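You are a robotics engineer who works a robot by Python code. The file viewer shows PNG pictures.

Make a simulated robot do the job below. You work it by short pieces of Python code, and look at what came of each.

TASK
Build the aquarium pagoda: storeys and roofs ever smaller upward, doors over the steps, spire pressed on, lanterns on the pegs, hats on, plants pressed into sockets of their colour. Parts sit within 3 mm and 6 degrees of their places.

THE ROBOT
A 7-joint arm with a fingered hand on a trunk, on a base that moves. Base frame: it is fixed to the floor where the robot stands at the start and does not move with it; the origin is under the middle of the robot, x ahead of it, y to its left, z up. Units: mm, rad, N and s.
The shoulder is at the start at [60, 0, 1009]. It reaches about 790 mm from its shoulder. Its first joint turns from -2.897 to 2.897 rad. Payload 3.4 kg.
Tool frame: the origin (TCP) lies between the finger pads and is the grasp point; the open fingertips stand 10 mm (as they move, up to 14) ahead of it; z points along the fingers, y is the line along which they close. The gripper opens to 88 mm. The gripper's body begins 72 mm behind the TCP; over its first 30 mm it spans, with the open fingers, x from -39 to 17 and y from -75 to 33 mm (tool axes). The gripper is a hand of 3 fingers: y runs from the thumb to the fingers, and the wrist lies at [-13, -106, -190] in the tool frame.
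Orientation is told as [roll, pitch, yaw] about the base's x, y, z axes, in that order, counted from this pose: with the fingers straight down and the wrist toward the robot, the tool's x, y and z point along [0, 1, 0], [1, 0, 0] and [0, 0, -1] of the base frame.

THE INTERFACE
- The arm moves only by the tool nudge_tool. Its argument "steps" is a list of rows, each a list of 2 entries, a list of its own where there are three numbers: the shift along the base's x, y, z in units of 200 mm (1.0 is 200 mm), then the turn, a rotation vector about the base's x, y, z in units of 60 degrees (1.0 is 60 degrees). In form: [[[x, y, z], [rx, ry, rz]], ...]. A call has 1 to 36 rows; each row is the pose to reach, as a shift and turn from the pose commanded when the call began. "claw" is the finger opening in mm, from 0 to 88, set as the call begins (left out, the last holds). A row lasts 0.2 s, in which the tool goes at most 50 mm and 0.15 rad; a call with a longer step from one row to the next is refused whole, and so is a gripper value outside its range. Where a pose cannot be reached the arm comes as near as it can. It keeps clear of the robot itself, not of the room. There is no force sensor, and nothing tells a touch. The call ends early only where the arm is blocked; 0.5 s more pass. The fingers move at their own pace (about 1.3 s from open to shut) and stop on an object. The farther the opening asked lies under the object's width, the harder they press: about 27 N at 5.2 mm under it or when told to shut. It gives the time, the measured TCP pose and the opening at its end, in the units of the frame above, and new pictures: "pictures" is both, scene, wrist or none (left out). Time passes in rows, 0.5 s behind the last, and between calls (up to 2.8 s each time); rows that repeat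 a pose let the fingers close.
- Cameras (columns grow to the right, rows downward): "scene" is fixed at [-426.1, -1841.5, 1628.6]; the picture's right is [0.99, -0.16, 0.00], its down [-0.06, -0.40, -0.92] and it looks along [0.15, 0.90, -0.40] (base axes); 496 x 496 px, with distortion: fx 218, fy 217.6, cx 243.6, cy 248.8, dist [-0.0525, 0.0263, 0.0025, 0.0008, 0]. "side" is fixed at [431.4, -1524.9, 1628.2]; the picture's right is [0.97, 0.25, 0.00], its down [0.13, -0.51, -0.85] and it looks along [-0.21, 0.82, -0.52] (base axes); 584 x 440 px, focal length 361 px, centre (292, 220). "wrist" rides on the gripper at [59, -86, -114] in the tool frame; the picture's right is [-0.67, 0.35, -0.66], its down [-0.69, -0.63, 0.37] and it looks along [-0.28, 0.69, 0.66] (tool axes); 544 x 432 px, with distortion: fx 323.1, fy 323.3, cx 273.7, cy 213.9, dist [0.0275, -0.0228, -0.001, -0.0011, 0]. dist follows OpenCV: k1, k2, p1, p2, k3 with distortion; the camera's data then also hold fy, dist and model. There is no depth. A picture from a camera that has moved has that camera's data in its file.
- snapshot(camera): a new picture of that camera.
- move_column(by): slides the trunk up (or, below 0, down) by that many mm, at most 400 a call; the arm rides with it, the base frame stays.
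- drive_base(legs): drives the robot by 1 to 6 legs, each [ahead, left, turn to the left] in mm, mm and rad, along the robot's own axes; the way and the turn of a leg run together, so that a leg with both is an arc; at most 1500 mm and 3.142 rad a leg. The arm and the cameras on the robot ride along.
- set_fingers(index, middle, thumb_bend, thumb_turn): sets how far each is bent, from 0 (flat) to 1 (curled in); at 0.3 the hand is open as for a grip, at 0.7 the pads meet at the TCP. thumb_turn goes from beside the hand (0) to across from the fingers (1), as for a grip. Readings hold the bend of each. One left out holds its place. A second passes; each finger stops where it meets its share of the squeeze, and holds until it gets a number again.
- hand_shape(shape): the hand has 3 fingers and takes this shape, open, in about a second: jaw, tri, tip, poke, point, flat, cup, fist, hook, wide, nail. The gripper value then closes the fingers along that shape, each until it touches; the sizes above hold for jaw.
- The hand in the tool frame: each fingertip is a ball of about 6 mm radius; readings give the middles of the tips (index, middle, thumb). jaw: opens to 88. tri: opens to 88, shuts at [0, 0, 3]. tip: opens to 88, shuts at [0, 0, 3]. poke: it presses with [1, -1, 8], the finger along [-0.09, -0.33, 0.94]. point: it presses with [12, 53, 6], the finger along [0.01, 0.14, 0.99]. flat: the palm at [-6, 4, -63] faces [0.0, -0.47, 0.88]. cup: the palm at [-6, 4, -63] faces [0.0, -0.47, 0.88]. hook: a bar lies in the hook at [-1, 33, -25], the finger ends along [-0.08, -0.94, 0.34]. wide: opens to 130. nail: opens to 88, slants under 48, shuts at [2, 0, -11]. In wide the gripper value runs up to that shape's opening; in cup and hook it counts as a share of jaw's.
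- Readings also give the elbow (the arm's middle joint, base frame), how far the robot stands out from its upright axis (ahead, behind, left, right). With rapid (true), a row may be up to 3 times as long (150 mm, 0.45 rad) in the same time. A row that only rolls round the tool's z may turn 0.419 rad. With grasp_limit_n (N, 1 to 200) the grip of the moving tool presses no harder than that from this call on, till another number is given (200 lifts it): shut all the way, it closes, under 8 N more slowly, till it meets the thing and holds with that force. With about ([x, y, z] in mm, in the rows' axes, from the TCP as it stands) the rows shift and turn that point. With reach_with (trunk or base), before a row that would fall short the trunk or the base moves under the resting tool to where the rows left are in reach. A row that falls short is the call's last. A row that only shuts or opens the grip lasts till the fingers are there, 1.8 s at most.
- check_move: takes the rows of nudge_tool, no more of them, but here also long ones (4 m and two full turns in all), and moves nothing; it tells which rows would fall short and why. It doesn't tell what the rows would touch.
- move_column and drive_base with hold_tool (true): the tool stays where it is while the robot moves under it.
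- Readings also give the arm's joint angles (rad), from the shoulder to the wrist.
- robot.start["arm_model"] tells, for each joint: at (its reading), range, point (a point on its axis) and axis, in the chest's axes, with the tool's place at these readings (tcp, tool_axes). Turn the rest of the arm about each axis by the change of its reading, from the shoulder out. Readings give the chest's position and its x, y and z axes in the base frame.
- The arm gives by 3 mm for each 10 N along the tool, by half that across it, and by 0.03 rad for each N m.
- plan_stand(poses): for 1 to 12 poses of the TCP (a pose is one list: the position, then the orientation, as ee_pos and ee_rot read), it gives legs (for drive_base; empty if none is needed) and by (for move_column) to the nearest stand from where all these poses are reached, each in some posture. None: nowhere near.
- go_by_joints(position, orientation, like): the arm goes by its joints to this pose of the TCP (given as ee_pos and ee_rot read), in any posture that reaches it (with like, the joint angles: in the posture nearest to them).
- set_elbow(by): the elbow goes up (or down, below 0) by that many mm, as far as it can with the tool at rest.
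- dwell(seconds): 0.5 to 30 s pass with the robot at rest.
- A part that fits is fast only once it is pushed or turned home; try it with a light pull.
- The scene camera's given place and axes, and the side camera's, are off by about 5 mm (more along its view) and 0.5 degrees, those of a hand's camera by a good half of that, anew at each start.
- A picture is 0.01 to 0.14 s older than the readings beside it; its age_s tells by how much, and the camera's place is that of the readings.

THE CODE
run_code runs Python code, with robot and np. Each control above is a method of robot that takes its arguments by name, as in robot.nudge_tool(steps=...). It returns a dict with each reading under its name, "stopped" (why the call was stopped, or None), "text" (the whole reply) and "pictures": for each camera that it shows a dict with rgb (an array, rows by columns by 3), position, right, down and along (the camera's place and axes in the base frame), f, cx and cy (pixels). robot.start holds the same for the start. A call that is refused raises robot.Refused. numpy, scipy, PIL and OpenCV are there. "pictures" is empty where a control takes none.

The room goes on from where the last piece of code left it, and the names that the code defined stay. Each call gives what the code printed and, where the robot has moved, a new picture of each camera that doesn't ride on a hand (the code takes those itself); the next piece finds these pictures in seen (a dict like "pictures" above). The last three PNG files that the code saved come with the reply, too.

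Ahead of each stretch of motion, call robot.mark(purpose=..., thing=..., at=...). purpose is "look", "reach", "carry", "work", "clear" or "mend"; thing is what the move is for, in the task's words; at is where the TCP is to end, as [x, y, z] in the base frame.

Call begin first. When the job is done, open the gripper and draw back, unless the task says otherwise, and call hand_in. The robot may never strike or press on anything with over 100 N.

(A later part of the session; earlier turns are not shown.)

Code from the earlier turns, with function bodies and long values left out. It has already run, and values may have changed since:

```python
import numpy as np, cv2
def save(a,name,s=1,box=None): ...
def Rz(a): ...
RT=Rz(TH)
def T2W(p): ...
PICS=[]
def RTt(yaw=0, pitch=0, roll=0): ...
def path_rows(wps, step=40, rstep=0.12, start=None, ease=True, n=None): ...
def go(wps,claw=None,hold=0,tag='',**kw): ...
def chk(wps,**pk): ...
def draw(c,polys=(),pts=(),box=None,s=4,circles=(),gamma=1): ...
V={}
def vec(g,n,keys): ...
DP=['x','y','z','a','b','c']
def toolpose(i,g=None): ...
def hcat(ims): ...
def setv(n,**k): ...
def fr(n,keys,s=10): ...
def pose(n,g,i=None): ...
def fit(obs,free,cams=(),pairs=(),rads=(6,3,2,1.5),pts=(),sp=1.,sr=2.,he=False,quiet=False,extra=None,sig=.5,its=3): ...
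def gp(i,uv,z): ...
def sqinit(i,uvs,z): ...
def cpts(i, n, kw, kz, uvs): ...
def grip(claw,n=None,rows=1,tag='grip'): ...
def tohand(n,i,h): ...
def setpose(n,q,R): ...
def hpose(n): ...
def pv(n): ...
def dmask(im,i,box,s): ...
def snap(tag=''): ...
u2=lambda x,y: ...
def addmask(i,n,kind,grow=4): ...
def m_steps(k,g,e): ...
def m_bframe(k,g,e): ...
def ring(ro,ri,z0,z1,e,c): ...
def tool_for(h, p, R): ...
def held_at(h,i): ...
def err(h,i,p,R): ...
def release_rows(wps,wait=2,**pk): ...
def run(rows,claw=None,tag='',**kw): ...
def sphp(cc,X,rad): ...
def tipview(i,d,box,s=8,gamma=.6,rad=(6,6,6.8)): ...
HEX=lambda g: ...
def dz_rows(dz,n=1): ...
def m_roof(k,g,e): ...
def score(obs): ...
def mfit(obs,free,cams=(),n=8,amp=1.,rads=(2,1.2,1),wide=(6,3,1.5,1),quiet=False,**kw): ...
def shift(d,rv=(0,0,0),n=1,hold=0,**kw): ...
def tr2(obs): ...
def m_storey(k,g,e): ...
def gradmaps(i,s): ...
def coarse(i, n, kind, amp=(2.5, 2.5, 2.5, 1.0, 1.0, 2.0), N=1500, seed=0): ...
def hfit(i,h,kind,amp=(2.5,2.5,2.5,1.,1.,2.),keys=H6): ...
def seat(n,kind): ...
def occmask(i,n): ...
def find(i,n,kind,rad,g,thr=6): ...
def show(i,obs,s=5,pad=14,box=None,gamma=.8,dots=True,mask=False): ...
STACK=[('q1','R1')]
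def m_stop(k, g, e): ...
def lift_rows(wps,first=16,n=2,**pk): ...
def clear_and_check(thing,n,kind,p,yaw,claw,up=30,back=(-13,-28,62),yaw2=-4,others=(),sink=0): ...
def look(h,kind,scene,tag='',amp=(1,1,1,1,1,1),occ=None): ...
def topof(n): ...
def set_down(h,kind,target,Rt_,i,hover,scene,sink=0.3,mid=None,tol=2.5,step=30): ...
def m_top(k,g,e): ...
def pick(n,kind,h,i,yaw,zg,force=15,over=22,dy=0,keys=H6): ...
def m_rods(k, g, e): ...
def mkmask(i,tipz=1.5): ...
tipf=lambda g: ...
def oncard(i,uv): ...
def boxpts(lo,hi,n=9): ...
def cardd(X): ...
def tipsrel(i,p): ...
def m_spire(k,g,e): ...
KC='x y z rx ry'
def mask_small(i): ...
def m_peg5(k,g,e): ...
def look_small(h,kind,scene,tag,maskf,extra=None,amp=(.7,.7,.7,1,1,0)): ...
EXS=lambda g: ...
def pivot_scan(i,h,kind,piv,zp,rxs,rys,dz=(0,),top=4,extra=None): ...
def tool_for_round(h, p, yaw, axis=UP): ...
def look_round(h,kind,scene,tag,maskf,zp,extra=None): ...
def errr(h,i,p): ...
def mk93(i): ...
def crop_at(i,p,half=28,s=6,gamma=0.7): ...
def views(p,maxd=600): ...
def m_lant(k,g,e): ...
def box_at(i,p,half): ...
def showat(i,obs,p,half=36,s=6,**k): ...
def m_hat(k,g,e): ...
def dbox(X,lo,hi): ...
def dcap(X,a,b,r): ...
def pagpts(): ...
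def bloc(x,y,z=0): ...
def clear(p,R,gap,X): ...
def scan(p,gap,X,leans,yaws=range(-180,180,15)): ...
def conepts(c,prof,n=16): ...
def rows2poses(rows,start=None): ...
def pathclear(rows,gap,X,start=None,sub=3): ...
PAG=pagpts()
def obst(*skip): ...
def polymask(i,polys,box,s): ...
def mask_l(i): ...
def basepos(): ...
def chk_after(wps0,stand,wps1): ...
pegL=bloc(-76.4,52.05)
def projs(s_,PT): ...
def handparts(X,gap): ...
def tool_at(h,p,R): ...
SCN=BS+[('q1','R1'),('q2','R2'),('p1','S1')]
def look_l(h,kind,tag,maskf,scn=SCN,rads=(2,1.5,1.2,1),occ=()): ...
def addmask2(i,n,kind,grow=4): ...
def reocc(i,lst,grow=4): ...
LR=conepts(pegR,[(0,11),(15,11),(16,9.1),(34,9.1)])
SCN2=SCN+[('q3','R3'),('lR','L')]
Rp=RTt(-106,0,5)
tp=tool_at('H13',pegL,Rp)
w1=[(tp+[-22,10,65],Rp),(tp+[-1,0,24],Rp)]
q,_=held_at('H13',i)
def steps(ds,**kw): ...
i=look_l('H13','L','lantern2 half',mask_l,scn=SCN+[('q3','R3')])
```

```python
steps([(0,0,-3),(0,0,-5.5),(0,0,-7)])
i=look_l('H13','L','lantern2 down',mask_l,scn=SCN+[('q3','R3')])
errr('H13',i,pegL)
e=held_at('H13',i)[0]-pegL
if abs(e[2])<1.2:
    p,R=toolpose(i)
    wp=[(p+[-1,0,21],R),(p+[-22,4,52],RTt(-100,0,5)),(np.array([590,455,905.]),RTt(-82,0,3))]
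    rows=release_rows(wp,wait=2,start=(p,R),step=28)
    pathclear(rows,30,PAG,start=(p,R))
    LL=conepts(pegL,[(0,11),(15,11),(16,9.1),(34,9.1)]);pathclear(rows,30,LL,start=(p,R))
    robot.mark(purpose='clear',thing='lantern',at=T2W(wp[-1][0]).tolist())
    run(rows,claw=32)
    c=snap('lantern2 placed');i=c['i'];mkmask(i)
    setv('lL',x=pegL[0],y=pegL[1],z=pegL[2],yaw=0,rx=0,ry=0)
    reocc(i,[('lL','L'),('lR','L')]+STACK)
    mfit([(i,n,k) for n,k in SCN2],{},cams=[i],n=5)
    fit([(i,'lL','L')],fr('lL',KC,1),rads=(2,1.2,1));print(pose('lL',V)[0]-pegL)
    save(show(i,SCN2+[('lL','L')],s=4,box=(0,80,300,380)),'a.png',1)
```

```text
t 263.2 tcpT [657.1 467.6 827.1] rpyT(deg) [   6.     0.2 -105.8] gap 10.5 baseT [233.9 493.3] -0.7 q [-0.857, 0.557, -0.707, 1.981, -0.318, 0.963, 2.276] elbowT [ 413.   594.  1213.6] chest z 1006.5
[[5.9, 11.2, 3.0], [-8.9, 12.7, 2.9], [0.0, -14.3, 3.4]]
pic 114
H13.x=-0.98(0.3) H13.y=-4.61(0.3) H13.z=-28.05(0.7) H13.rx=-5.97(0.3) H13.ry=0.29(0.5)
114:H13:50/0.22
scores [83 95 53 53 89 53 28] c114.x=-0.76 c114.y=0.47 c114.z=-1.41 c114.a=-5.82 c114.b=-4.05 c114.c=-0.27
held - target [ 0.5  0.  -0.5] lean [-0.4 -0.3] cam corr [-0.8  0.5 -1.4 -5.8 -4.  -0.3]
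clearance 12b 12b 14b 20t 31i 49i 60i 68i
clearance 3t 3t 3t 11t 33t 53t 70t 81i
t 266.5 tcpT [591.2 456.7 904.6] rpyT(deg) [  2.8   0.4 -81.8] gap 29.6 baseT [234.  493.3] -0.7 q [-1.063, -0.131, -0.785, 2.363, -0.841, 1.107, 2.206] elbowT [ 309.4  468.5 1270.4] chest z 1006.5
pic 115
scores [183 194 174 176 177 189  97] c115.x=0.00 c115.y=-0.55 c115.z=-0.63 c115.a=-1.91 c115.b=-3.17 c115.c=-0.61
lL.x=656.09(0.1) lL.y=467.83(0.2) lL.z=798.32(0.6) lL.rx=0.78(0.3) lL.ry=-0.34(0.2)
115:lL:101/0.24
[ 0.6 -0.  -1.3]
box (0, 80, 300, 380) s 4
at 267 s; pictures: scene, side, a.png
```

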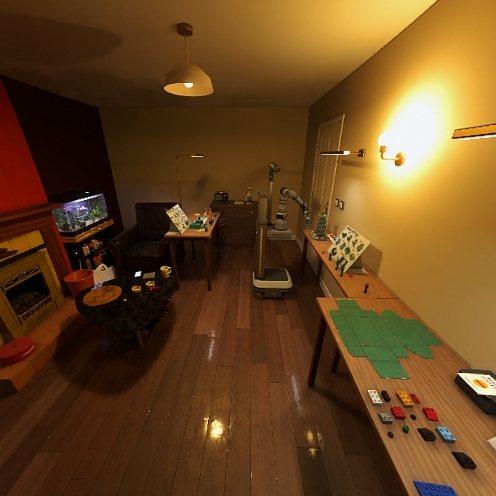

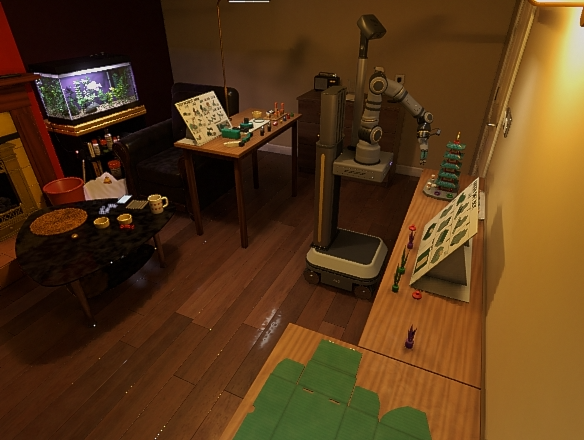

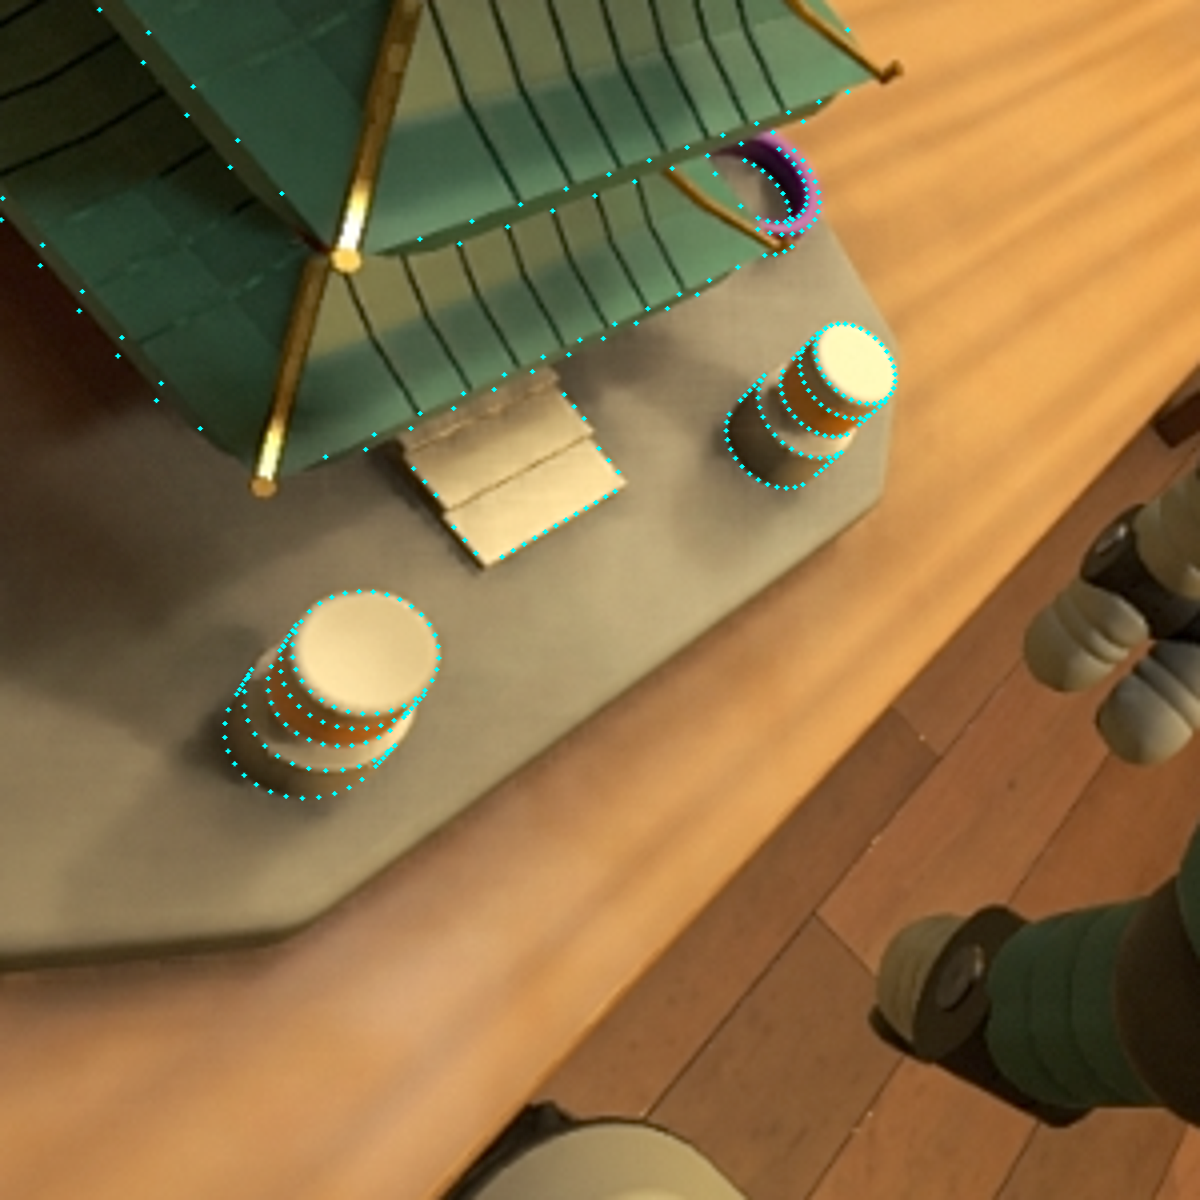

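```python
V['lL.z']=799.6
LANTS=np.vstack([LR,LL])
ph=pose('h1',V)[0];Rh=RTt(-62,0,2)
tgt=ph+[0,0,16.2]-Rh@[-1.3,0,2.8]
wp=[(np.array([578,330,905.]),RTt(-68,0,2)),(np.array([605,90,875.]),Rh),(tgt+[-4,10,40],Rh),(tgt+[0,0,20],Rh)]
rows=path_rows(wp,step=48)
pathclear(rows,30,np.vstack([PAG,LANTS,obst('h1')]));print(tgt,clear(tgt,Rh,24,obst('h1')))
chk(wp+[(tgt,Rh)]);
```

```text
clearance 70i 65i 66c 70c 65c 68c 87c 114i 85i 67i 48i 36i
[630.7 -20.8 800.7] (np.float64(27.320924296156427), 'idx')
every row is in reach
fingertips at the last pose, as now bent (base frame): [[628.0, -152.0, 796.0], [615.0, -157.0, 797.0], [610.0, -111.0, 797.0]]
at 267 s; pictures: scene, side
```

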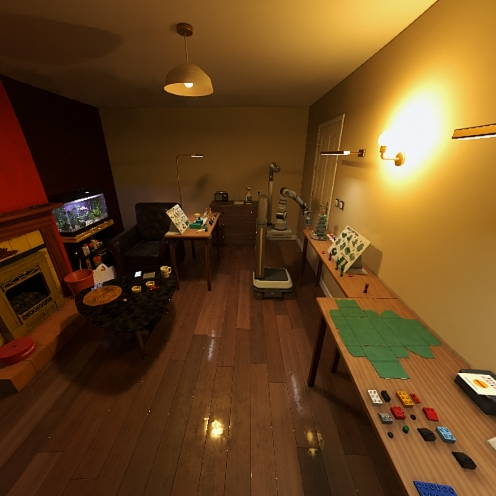

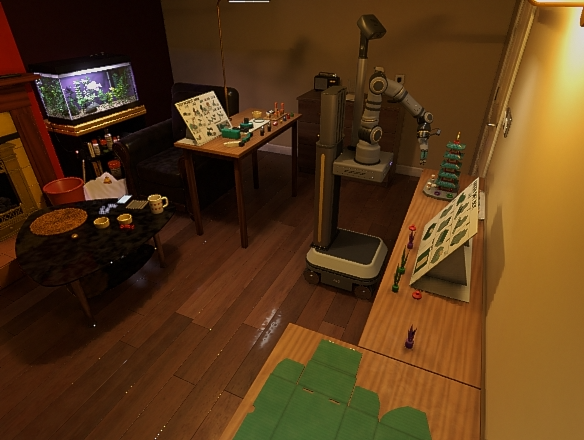

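```python
robot.mark(purpose='reach',thing='hat',at=T2W(tgt).tolist())
go(wp,step=48,claw=24)
c=snap('hat1 hover');i=c['i'];mkmask(i)
fit([(i,'h1','HAT')],{},cams=[i],rads=(4,3,2,1.2,1))
print(vec(V,'c%d'%i,DP));tipsrel(i,pose('h1',V)[0])
save(hcat([showat(i,[('h1','HAT')],pose('h1',V)[0]+[0,0,10],70,6)]),'a.png',1)
save(draw(c,s=2),'b.png',1)
```

```text
t 270.1 tcpT [630.9 -21.5 819.8] rpyT(deg) [  1.8  -0.2 -62.3] gap 23.4 baseT [233.9 493.3] -0.7 q [-1.59, -1.166, -2.121, 1.234, -1.438, 0.707, 0.822] elbowT [ 323.   245.9 1090.1] chest z 1005.6
["joints allow a turn about the tool's z of: [1.047, -1.047]"]
pic 116

116:h1:57/0.12
[-0.9 -0.6  0.6 -0.6  0.3 -0.3]
tips rel. to the part (ahead,left,up) [[17.7, 5.6, 35.9], [18.3, -8.6, 37.3], [-17.9, 0.3, 38.0]] tcp [ 0.3  0.5 40.2]
box (155, 225, 295, 365) s 6
at 270 s; pictures: scene, side, a.png, b.png
```

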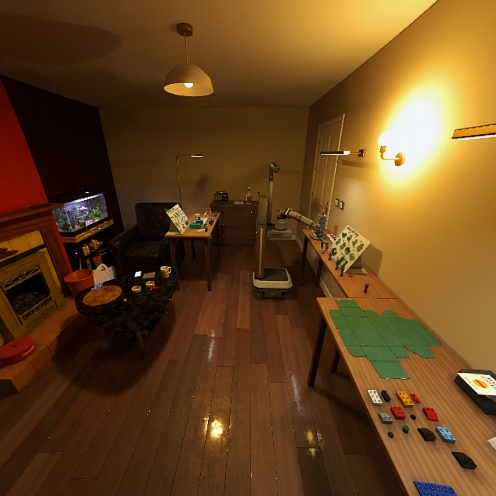

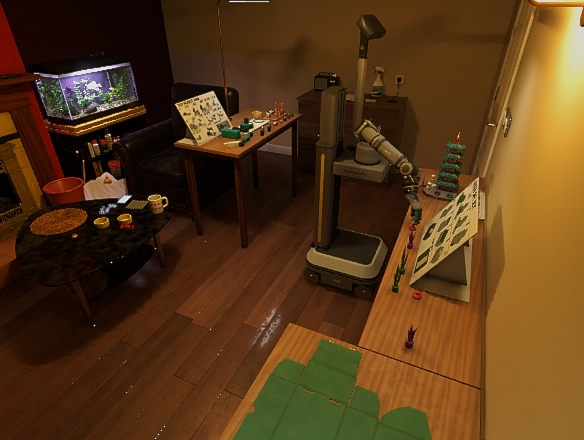

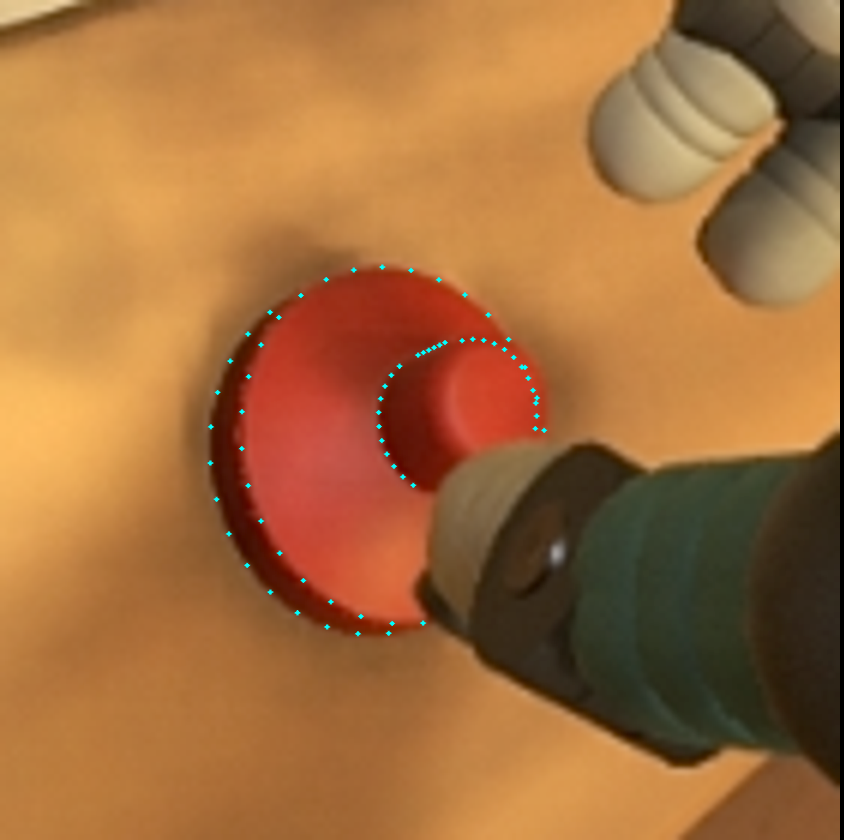

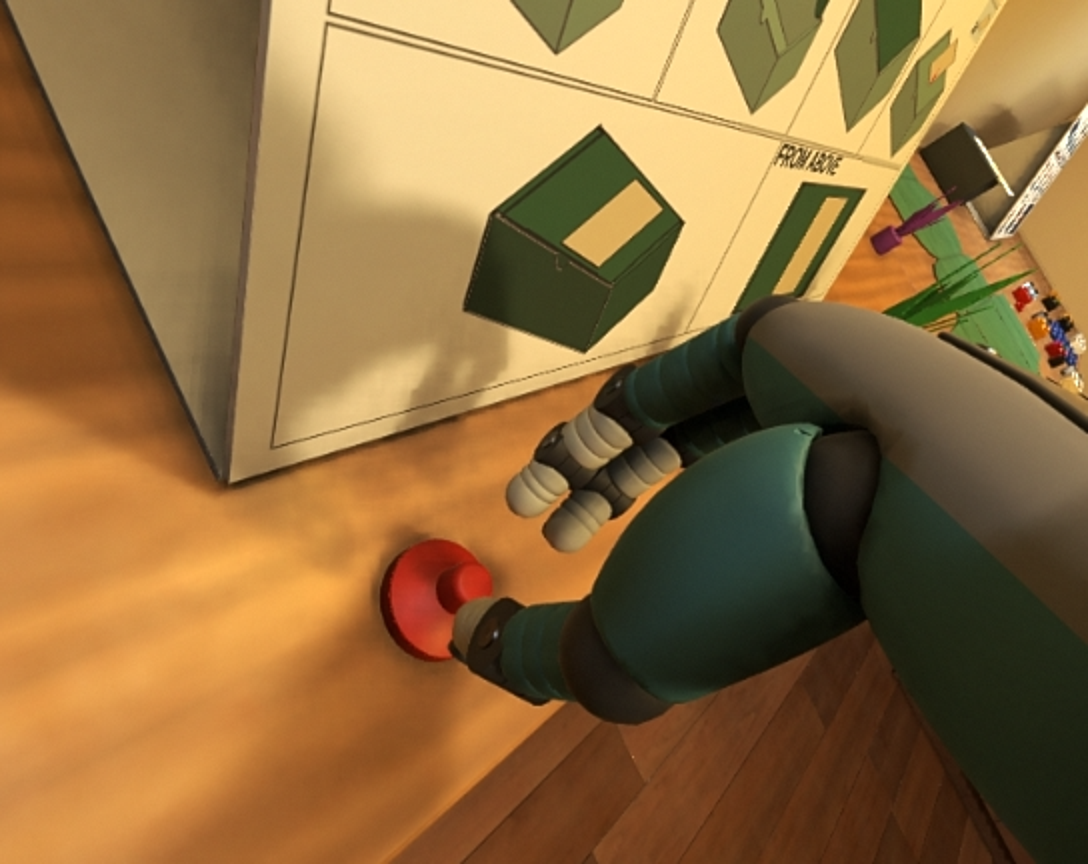

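```python
V['HAT.z0']=0.3
V['HAT.h']=19.3
fit([(k,'h1','HAT') for k in (54,55,116,14)],{**fr('h1','x y',3),**fr('HAT','r t rk h zk',3)},cams=[55,116,14,54],rads=(2,1.5,1,1))
print(vec(V,'c%d'%i,DP));tipsrel(i,pose('h1',V)[0])
save(hcat([showat(k,[('h1','HAT')],pose('h1',V)[0]+[0,0,10],h_,s_) for k,h_,s_ in((116,42,7),(55,59,5),(14,21,14))]),'a.png',1)
```

```text
h1.x=630.31(0.6) h1.y=-20.72(0.6) HAT.r=15.19(0.1) HAT.t=5.74(0.1) HAT.rk=5.94(0.0) HAT.h=19.98(0.2) HAT.zk=11.71(0.2)
54:h1:77/0.12 55:h1:79/0.13 116:h1:65/0.12 14:h1:47/0.13
[-0.3 -0.1  0.3 -0.3 -0.1 -0.1]
tips rel. to the part (ahead,left,up) [[17.9, 5.5, 35.5], [18.5, -8.7, 36.9], [-17.7, 0.1, 37.7]] tcp [ 0.4  0.4 39.8]
box (183, 253, 267, 337) s 7
box (3, 112, 121, 230) s 5
box (254, 383, 296, 425) s 14
at 270 s; pictures: a.png
```

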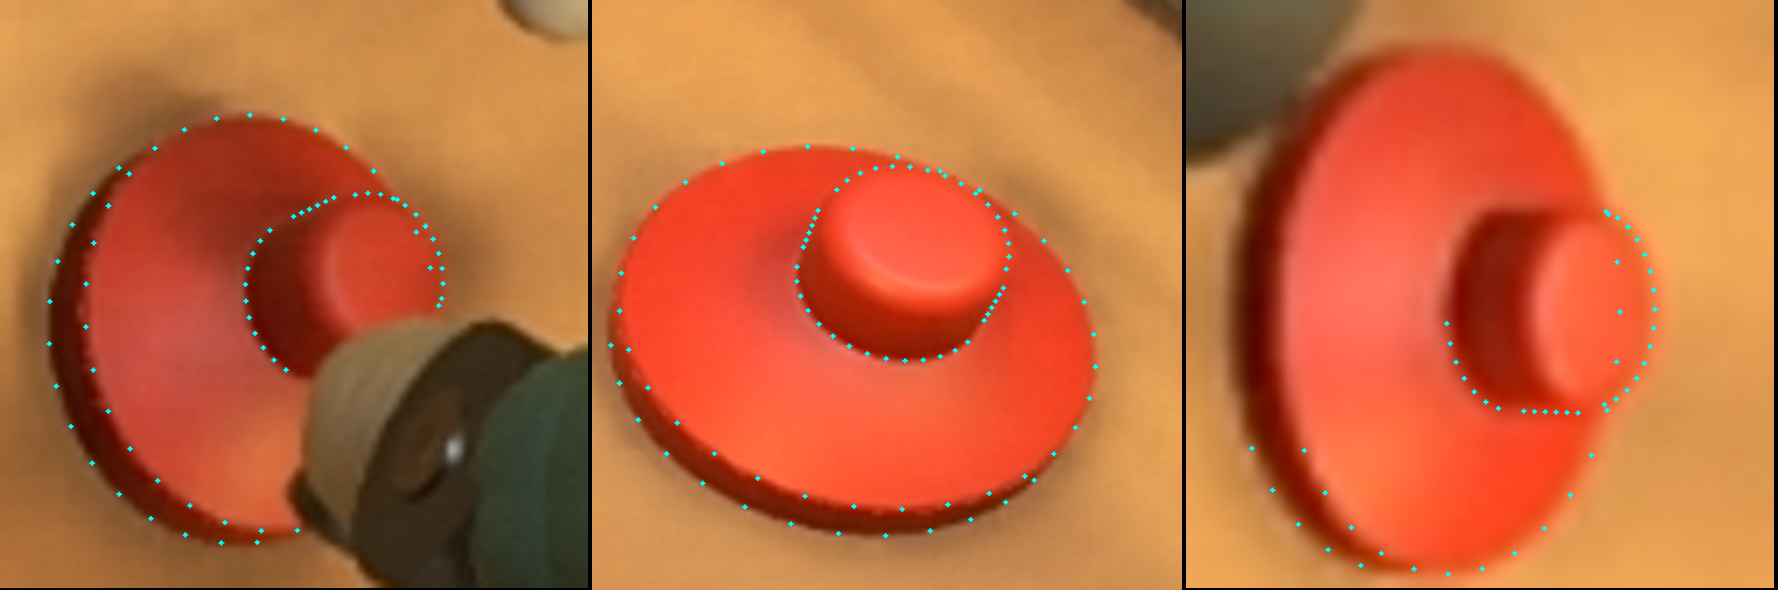

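```python
ph=pose('h1',V)[0];tgt=ph+[0,0,16.6]-Rh@[-1.3,0,2.7]
go([(tgt,Rh)],start=toolpose(i),n=3)
c=snap('hat1 at');i=c['i'];mkmask(i)
fit([(i,'h1','HAT')],{},cams=[i],rads=(3,2,1.2,1))
print(vec(V,'c%d'%i,DP));tipsrel(i,pose('h1',V)[0])
save(hcat([showat(i,[('h1','HAT')],pose('h1',V)[0]+[0,0,10],60,7)]),'a.png',1)
```

```text
t 271.4 tcpT [630.  -21.1 801.2] rpyT(deg) [  2.1   0.3 -62. ] gap 23.4 baseT [233.9 493.3] -0.7 q [-1.6, -1.201, -2.143, 1.225, -1.457, 0.682, 0.836] elbowT [ 325.8  243.8 1082.9] chest z 1005.6
["joints allow a turn about the tool's z of: [1.047, -1.047]"]
pic 117

117:h1:67/0.18
[-0.8 -0.2 -0.5  0.   0.3 -0.3]
tips rel. to the part (ahead,left,up) [[16.9, 5.8, 16.0], [17.5, -8.5, 17.3], [-18.7, 0.4, 18.4]] tcp [-0.5  0.6 20.4]
box (189, 225, 309, 345) s 7
at 271 s; pictures: scene, side, a.png
```

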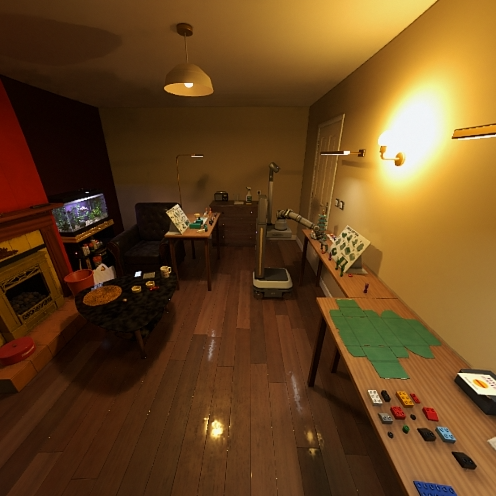

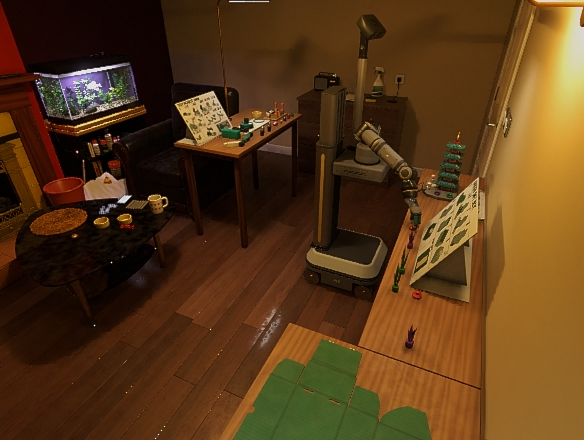

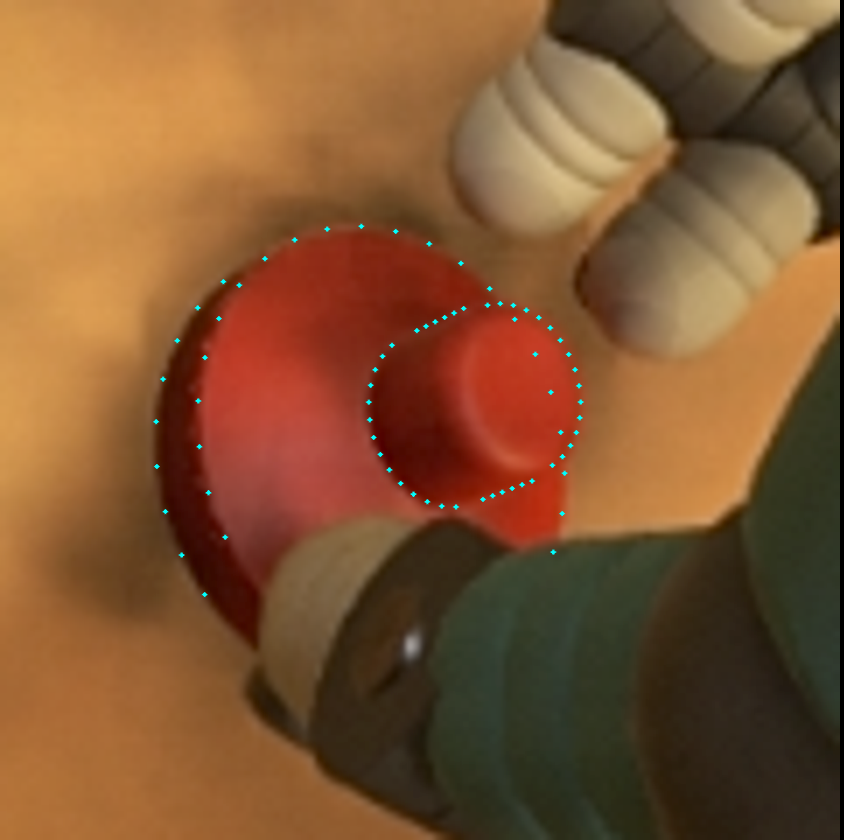

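```python
ia=i
d=np.array([0,0,-1.3])+Rz(np.radians(-62))@np.array([.3,.5,0])
row=[(RT@d/200).tolist(),[0,0,0]]
r=run([row]*5,claw=3,grasp_limit_n=2.5);print(r['fingertips'],r['bend'])
c=snap('hat1 gripped');i=c['i']
tohand('h1',ia,'H14');print(pv('H14'))
save(draw(c,box=(185,215,325,345),s=7),'a.png',1)
```

```text
t 273.6 tcpT [630.  -20.6 798.8] rpyT(deg) [  2.1   0.3 -62. ] gap 7.2 baseT [233.9 493.3] -0.7 q [-1.602, -1.206, -2.145, 1.22, -1.459, 0.679, 0.836] elbowT [ 327.7  242.1 1081.3] chest z 1005.7
[[4.8, 7.0, 2.8], [-8.5, 9.2, 3.1], [0.5, -11.0, 1.9]] [0.69, 0.68, 0.66, 1.0]
pic 118
H14.x=0.58 H14.y=-1.33 H14.z=-20.36 H14.rx=-2.06 H14.ry=-0.23 H14.yaw=62.19
at 274 s; pictures: scene, side, a.png
```

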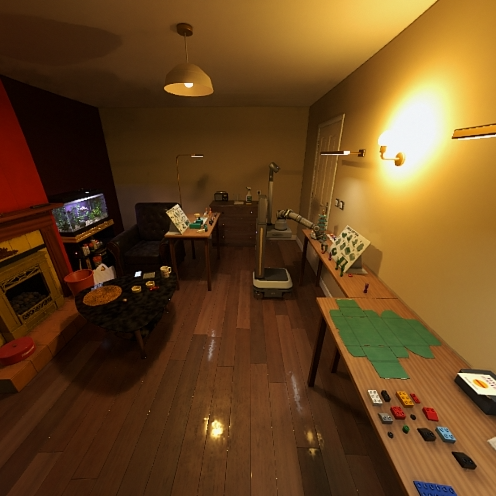

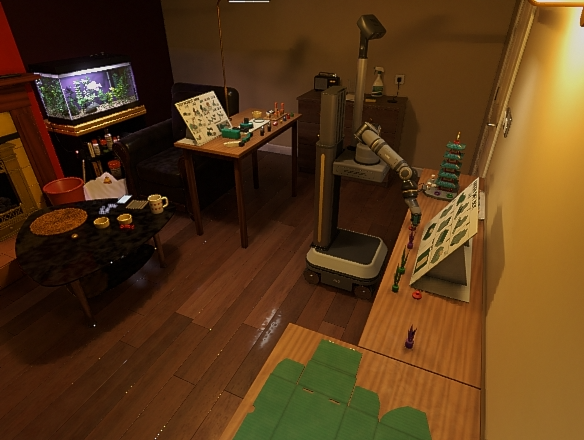

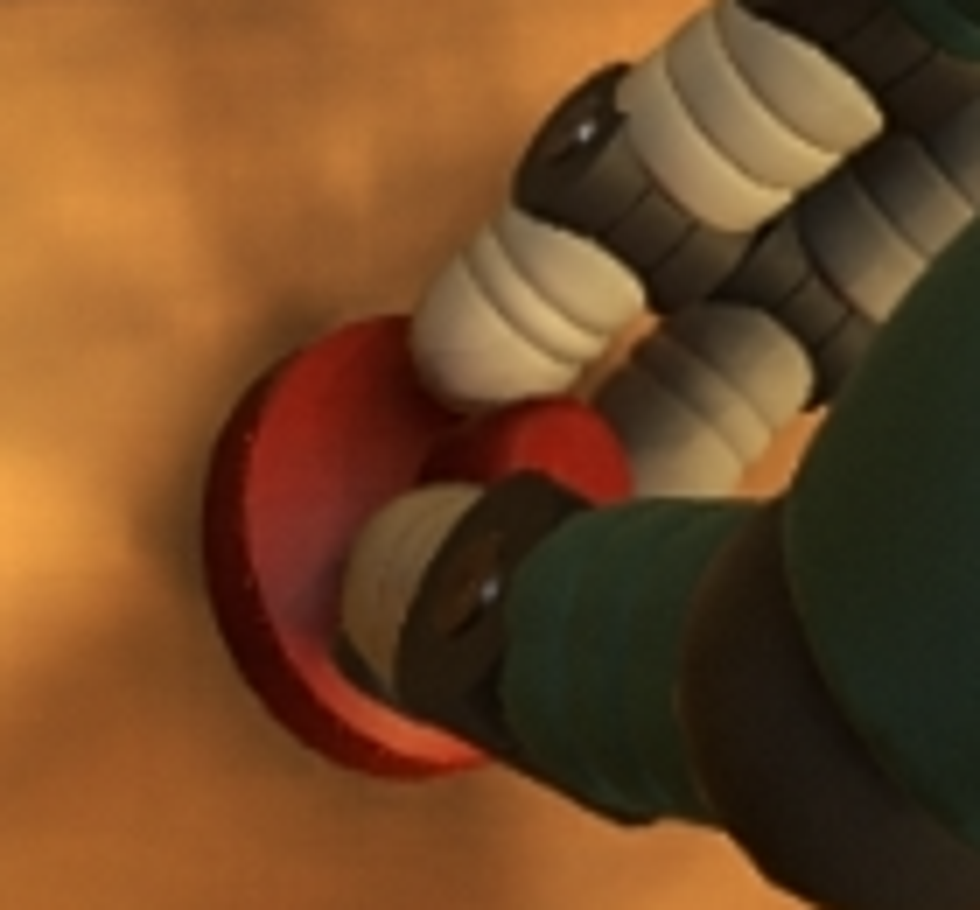

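```python
def mask_h(i):
    polymask(i,[[(325,650),(335,560),(390,485),(480,470),(530,462),(590,500),(770,490),(790,440),(900,300),(2500,-100),(2500,1500),(900,1300),(620,850),(490,775),(350,700)],
                [(400,340),(440,260),(520,100),(1300,-600),(2500,-100),(900,300),(830,400),(770,500),(645,500),(625,430),(570,388),(500,410),(440,410)]],(185,215),7)
mask_h(i)
V['H14.z']=-18.8;V['H14.x']=-1
fit([(i,'H14','HAT')],fr('H14',KC,1.5),rads=(3,2,1.2,1))
topL=pose('lL',V)[0]+[0,0,34];topL[:2]=(656.0,467.8)
robot.mark(purpose='carry',thing='hat',at=T2W(topL+[0,0,16]).tolist())
steps([(0,0,5),(-1,2,14),(-3,6,26)])
c=snap('hat1 lifted');i=c['i'];mask_h(i)
fit([(i,'H14','HAT')],fr('H14',KC,1.5),rads=(3,2,1.2,1))
save(hcat([show(k,[('H14','HAT')],s=6,box=(185,225,325,345)) for k in (i-1,i)]),'a.png',1)
```

```text
H14.x=-0.92(0.2) H14.y=-2.48(0.2) H14.z=-18.66(0.4) H14.rx=-1.85(0.8) H14.ry=0.73(0.8)
118:H14:41/0.09
t 274.7 tcpT [626.5 -15.7 825.2] rpyT(deg) [  2.1   0.3 -62. ] gap 7.2 baseT [233.9 493.3] -0.7 q [-1.566, -1.147, -2.11, 1.272, -1.429, 0.71, 0.829] elbowT [ 321.1  244.1 1097.5] chest z 1005.6
[[4.8, 7.0, 2.8], [-8.5, 9.2, 3.1], [0.5, -11.0, 1.9]]
pic 119
H14.x=-1.29(0.2) H14.y=-2.77(0.2) H14.z=-18.75(0.4) H14.rx=-1.36(0.8) H14.ry=2.86(0.8)
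119:H14:42/0.14
box (185, 225, 325, 345) s 6
box (185, 225, 325, 345) s 6
at 275 s; pictures: scene, side, a.png
```

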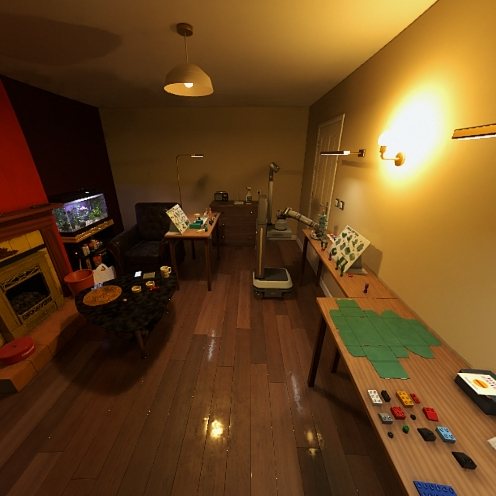

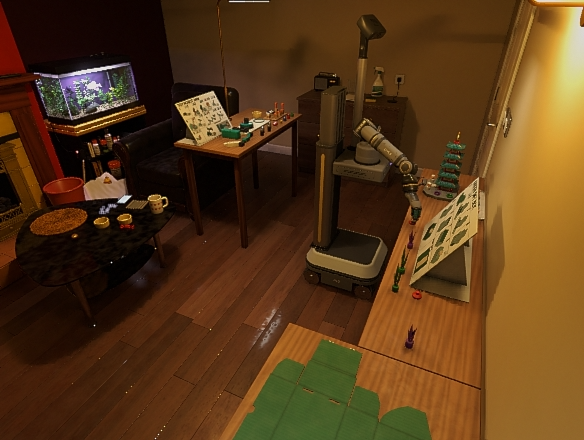

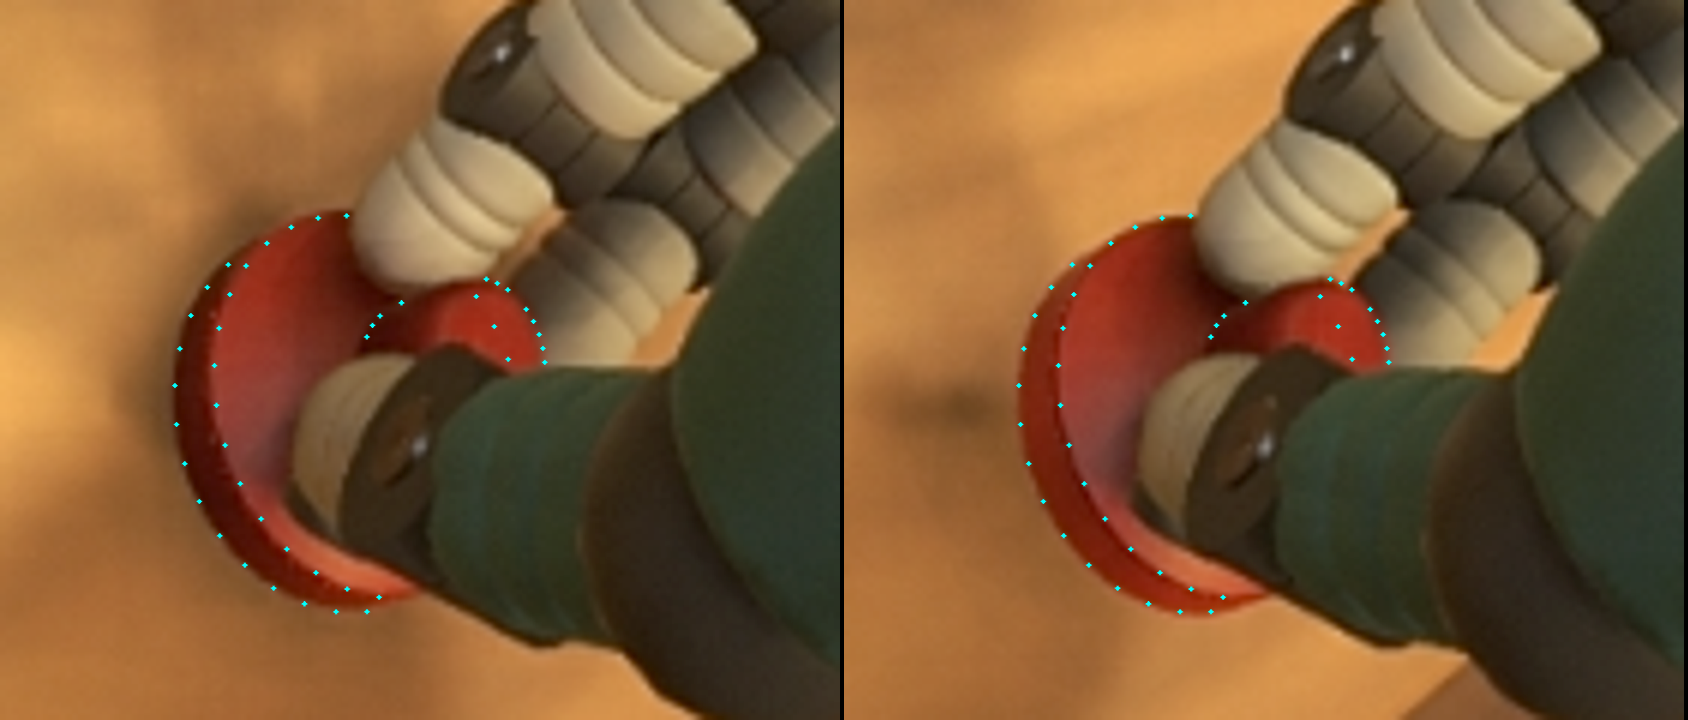

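```python
Rp=RTt(-106,-2,2.5);tp=tool_at('H14',topL,Rp);print(tp,clear(tp,Rp,8,PAG),clear(tp-[0,0,5],Rp,8,PAG))
wp=[(np.array([603,110,880.]),RTt(-64,0,2)),(np.array([580,340,905.]),RTt(-78,-1,2)),(np.array([605,460,900.]),RTt(-100,-2,2.5)),(tp+[-8,2,24],Rp),(tp+[-1,0,11],Rp)]
rows=path_rows(wp,step=45)
m=pathclear(rows,10,np.vstack([PAG,LANTS,obst('h1')]))
r=chk(wp,step=45)
if m[0]>8 and 'every row' in r['text']:
    go(wp,step=45)
    SCN3=SCN+[('q3','R3'),('lL','L')]
    i=look_l('H14','HAT','hat1 hover',mask_h,scn=SCN3,occ=[('lL','L')])
    errr('H14',i,topL)
    save(show(i,SCN3+[('H14','HAT')],s=4,box=(0,120,320,400)),'a.png',1)
```

```text
[657.7 466.7 852.5] (np.float64(13.278047511286637), 'thb') (np.float64(11.565728567507001), 'thb')
clearance 48i 60i 77i 103i 99c 70c 53c 51c 55c 46c 45c 53c 61t 25b 15b
every row is in reach
fingertips at the last pose, as now bent (base frame): [[732.0, 335.0, 860.0], [719.0, 339.0, 859.0], [736.0, 353.0, 860.0]]
t 278.9 tcpT [657.4 467.4 863.7] rpyT(deg) [   2.4   -2.3 -105.8] gap 7.2 baseT [233.9 493.3] -0.7 q [-0.925, 0.545, -0.805, 1.902, -0.278, 1.122, 2.152] elbowT [ 404.8  599.5 1215.9] chest z 1006.0
["joints allow a turn about the tool's z of: [1.92, -1.745]"]
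pic 120
H14.x=-0.90(0.4) H14.y=-2.49(0.3) H14.z=-17.98(0.8) H14.rx=-1.31(0.9) H14.ry=1.94(0.9)
120:H14:33/0.30
scores [ 69 142  82 128 141 101  54] c120.x=-0.49 c120.y=-0.48 c120.z=0.32 c120.a=0.13 c120.b=2.62 c120.c=1.27
held - target [-0.2 -1.  11.8] lean [-0.7  0.4] cam corr [-0.5 -0.5  0.3  0.1  2.6  1.3]
box (0, 120, 320, 400) s 4
at 279 s; pictures: scene, side, a.png
```

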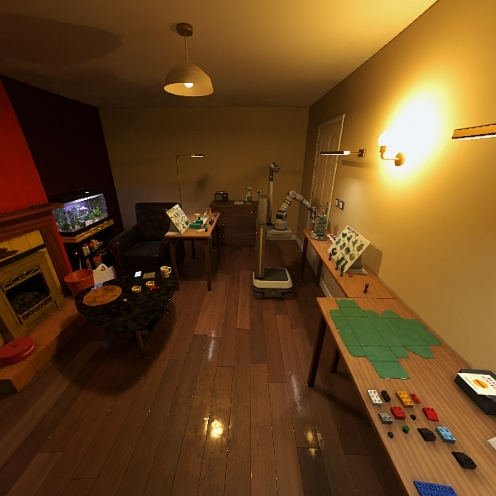

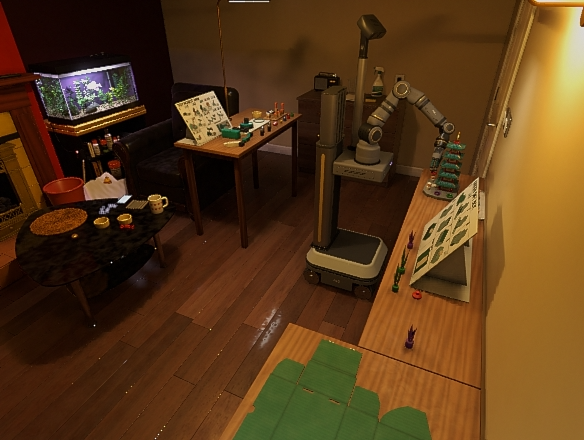

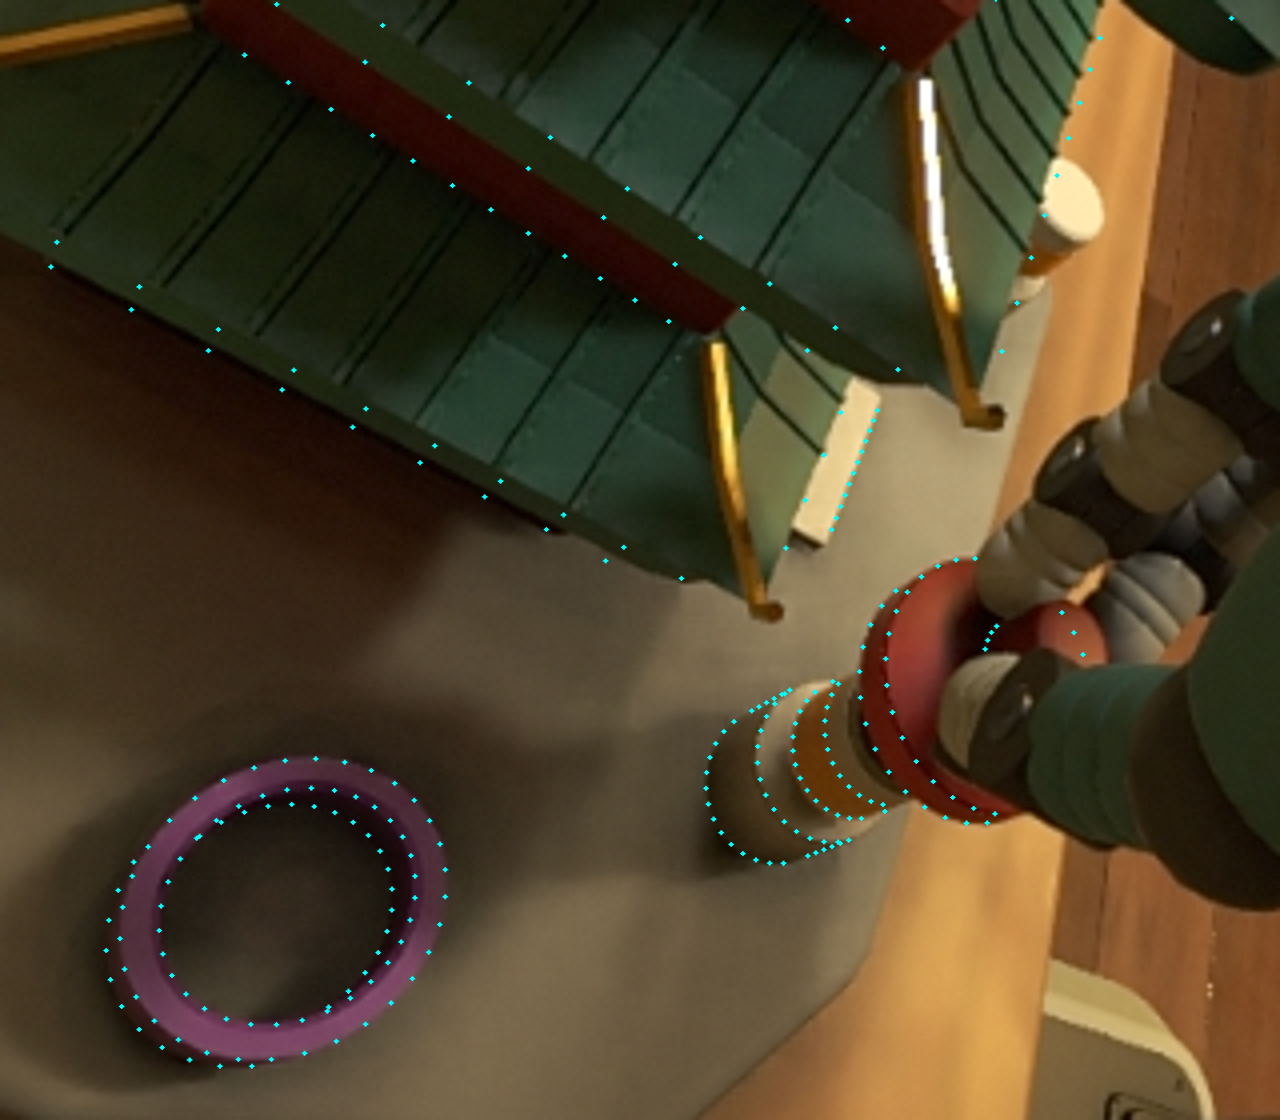

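```python
def mask_h(i):
    polymask(i,[[(325,650),(335,560),(390,485),(480,470),(530,462),(590,500),(770,490),(790,440),(900,300),(2500,-100),(2500,1500),(900,1300),(620,850),(490,775),(350,700)],
                [(400,340),(440,260),(520,100),(1300,-600),(2500,-100),(900,300),(830,400),(770,500),(680,500),(660,410),(590,365),(500,400),(440,410)]],(185,215),7)
mask_h(i);occ=PICS[i].pop('occ')
setv('H14',x=-1.29,y=-2.77,z=-18.75,rx=-1.36,ry=2.86)
fit([(i,'H14','HAT')],fr('H14',KC,1.5),rads=(2,1.2,1))
save(show(i,[('H14','HAT')],s=7,box=(185,225,325,345)),'a.png',1)
PICS[i]['occ']=occ
errr('H14',i,topL)
```

```text
H14.x=-0.84(0.3) H14.y=-2.56(0.2) H14.z=-18.17(0.4) H14.rx=-1.57(0.7) H14.ry=2.70(0.9)
120:H14:45/0.22
box (185, 225, 325, 345) s 7
held - target [-0.3 -1.  11.6] lean [-0.6 -0.4] cam corr [-0.5 -0.5  0.3  0.1  2.6  1.3]
at 279 s; pictures: a.png
```

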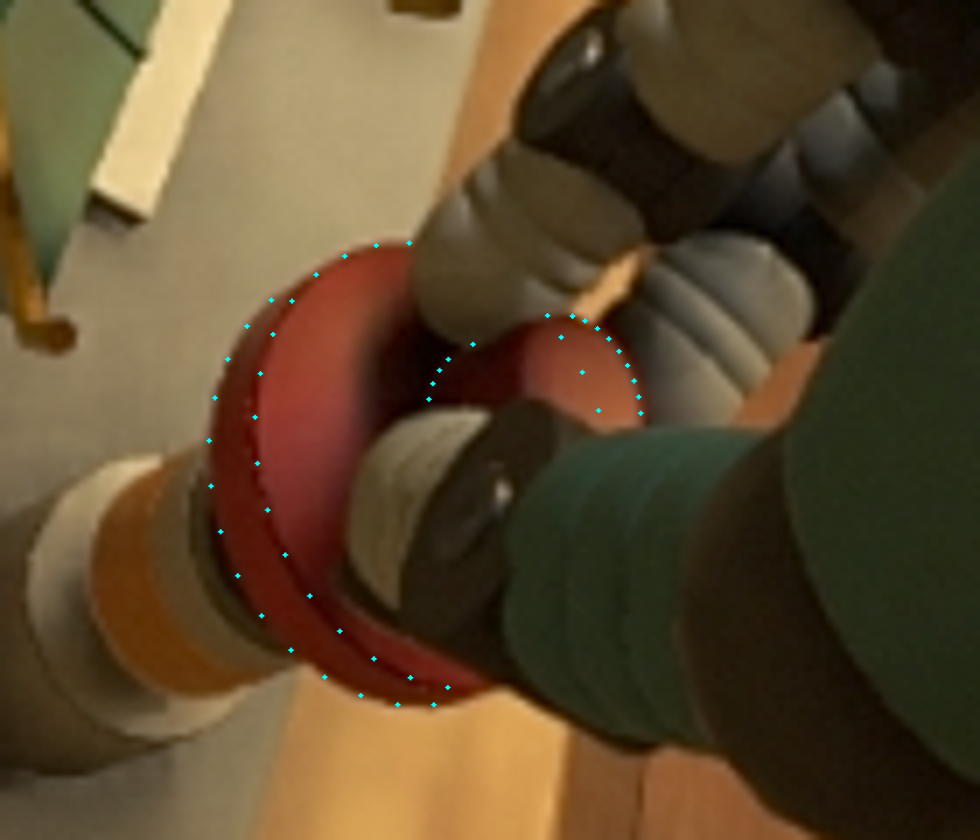

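```python
steps([(.3,1,-5.5),(.3,1,-10.6)])
i=look_l('H14','HAT','hat1 over',mask_h,scn=SCN3,occ=[('lL','L')])
errr('H14',i,topL)
save(show(i,SCN3+[('H14','HAT')],s=5,box=(110,180,320,360)),'a.png',1)
```

```text
t 279.6 tcpT [658.6 468.  853.8] rpyT(deg) [   2.4   -2.3 -105.8] gap 7.2 baseT [234.  493.3] -0.7 q [-0.915, 0.574, -0.791, 1.902, -0.264, 1.1, 2.159] elbowT [ 414.9  604.4 1214.9] chest z 1006.0
[[4.8, 7.0, 2.8], [-8.5, 9.2, 3.1], [-0.2, -9.4, 2.2]]
pic 121
H14.x=-0.74(0.3) H14.y=-2.65(0.2) H14.z=-18.64(0.4) H14.rx=-1.21(0.8) H14.ry=4.06(0.8)
121:H14:42/0.18
scores [131 134  61 122 133  76  39] c121.x=-0.47 c121.y=0.26 c121.z=-0.49 c121.a=-3.92 c121.b=-2.14 c121.c=-0.67
held - target [0.  0.2 0.6] lean [-1.7 -1.3] cam corr [-0.5  0.3 -0.5 -3.9 -2.1 -0.7]
box (110, 180, 320, 360) s 5
at 280 s; pictures: scene, side, a.png
```

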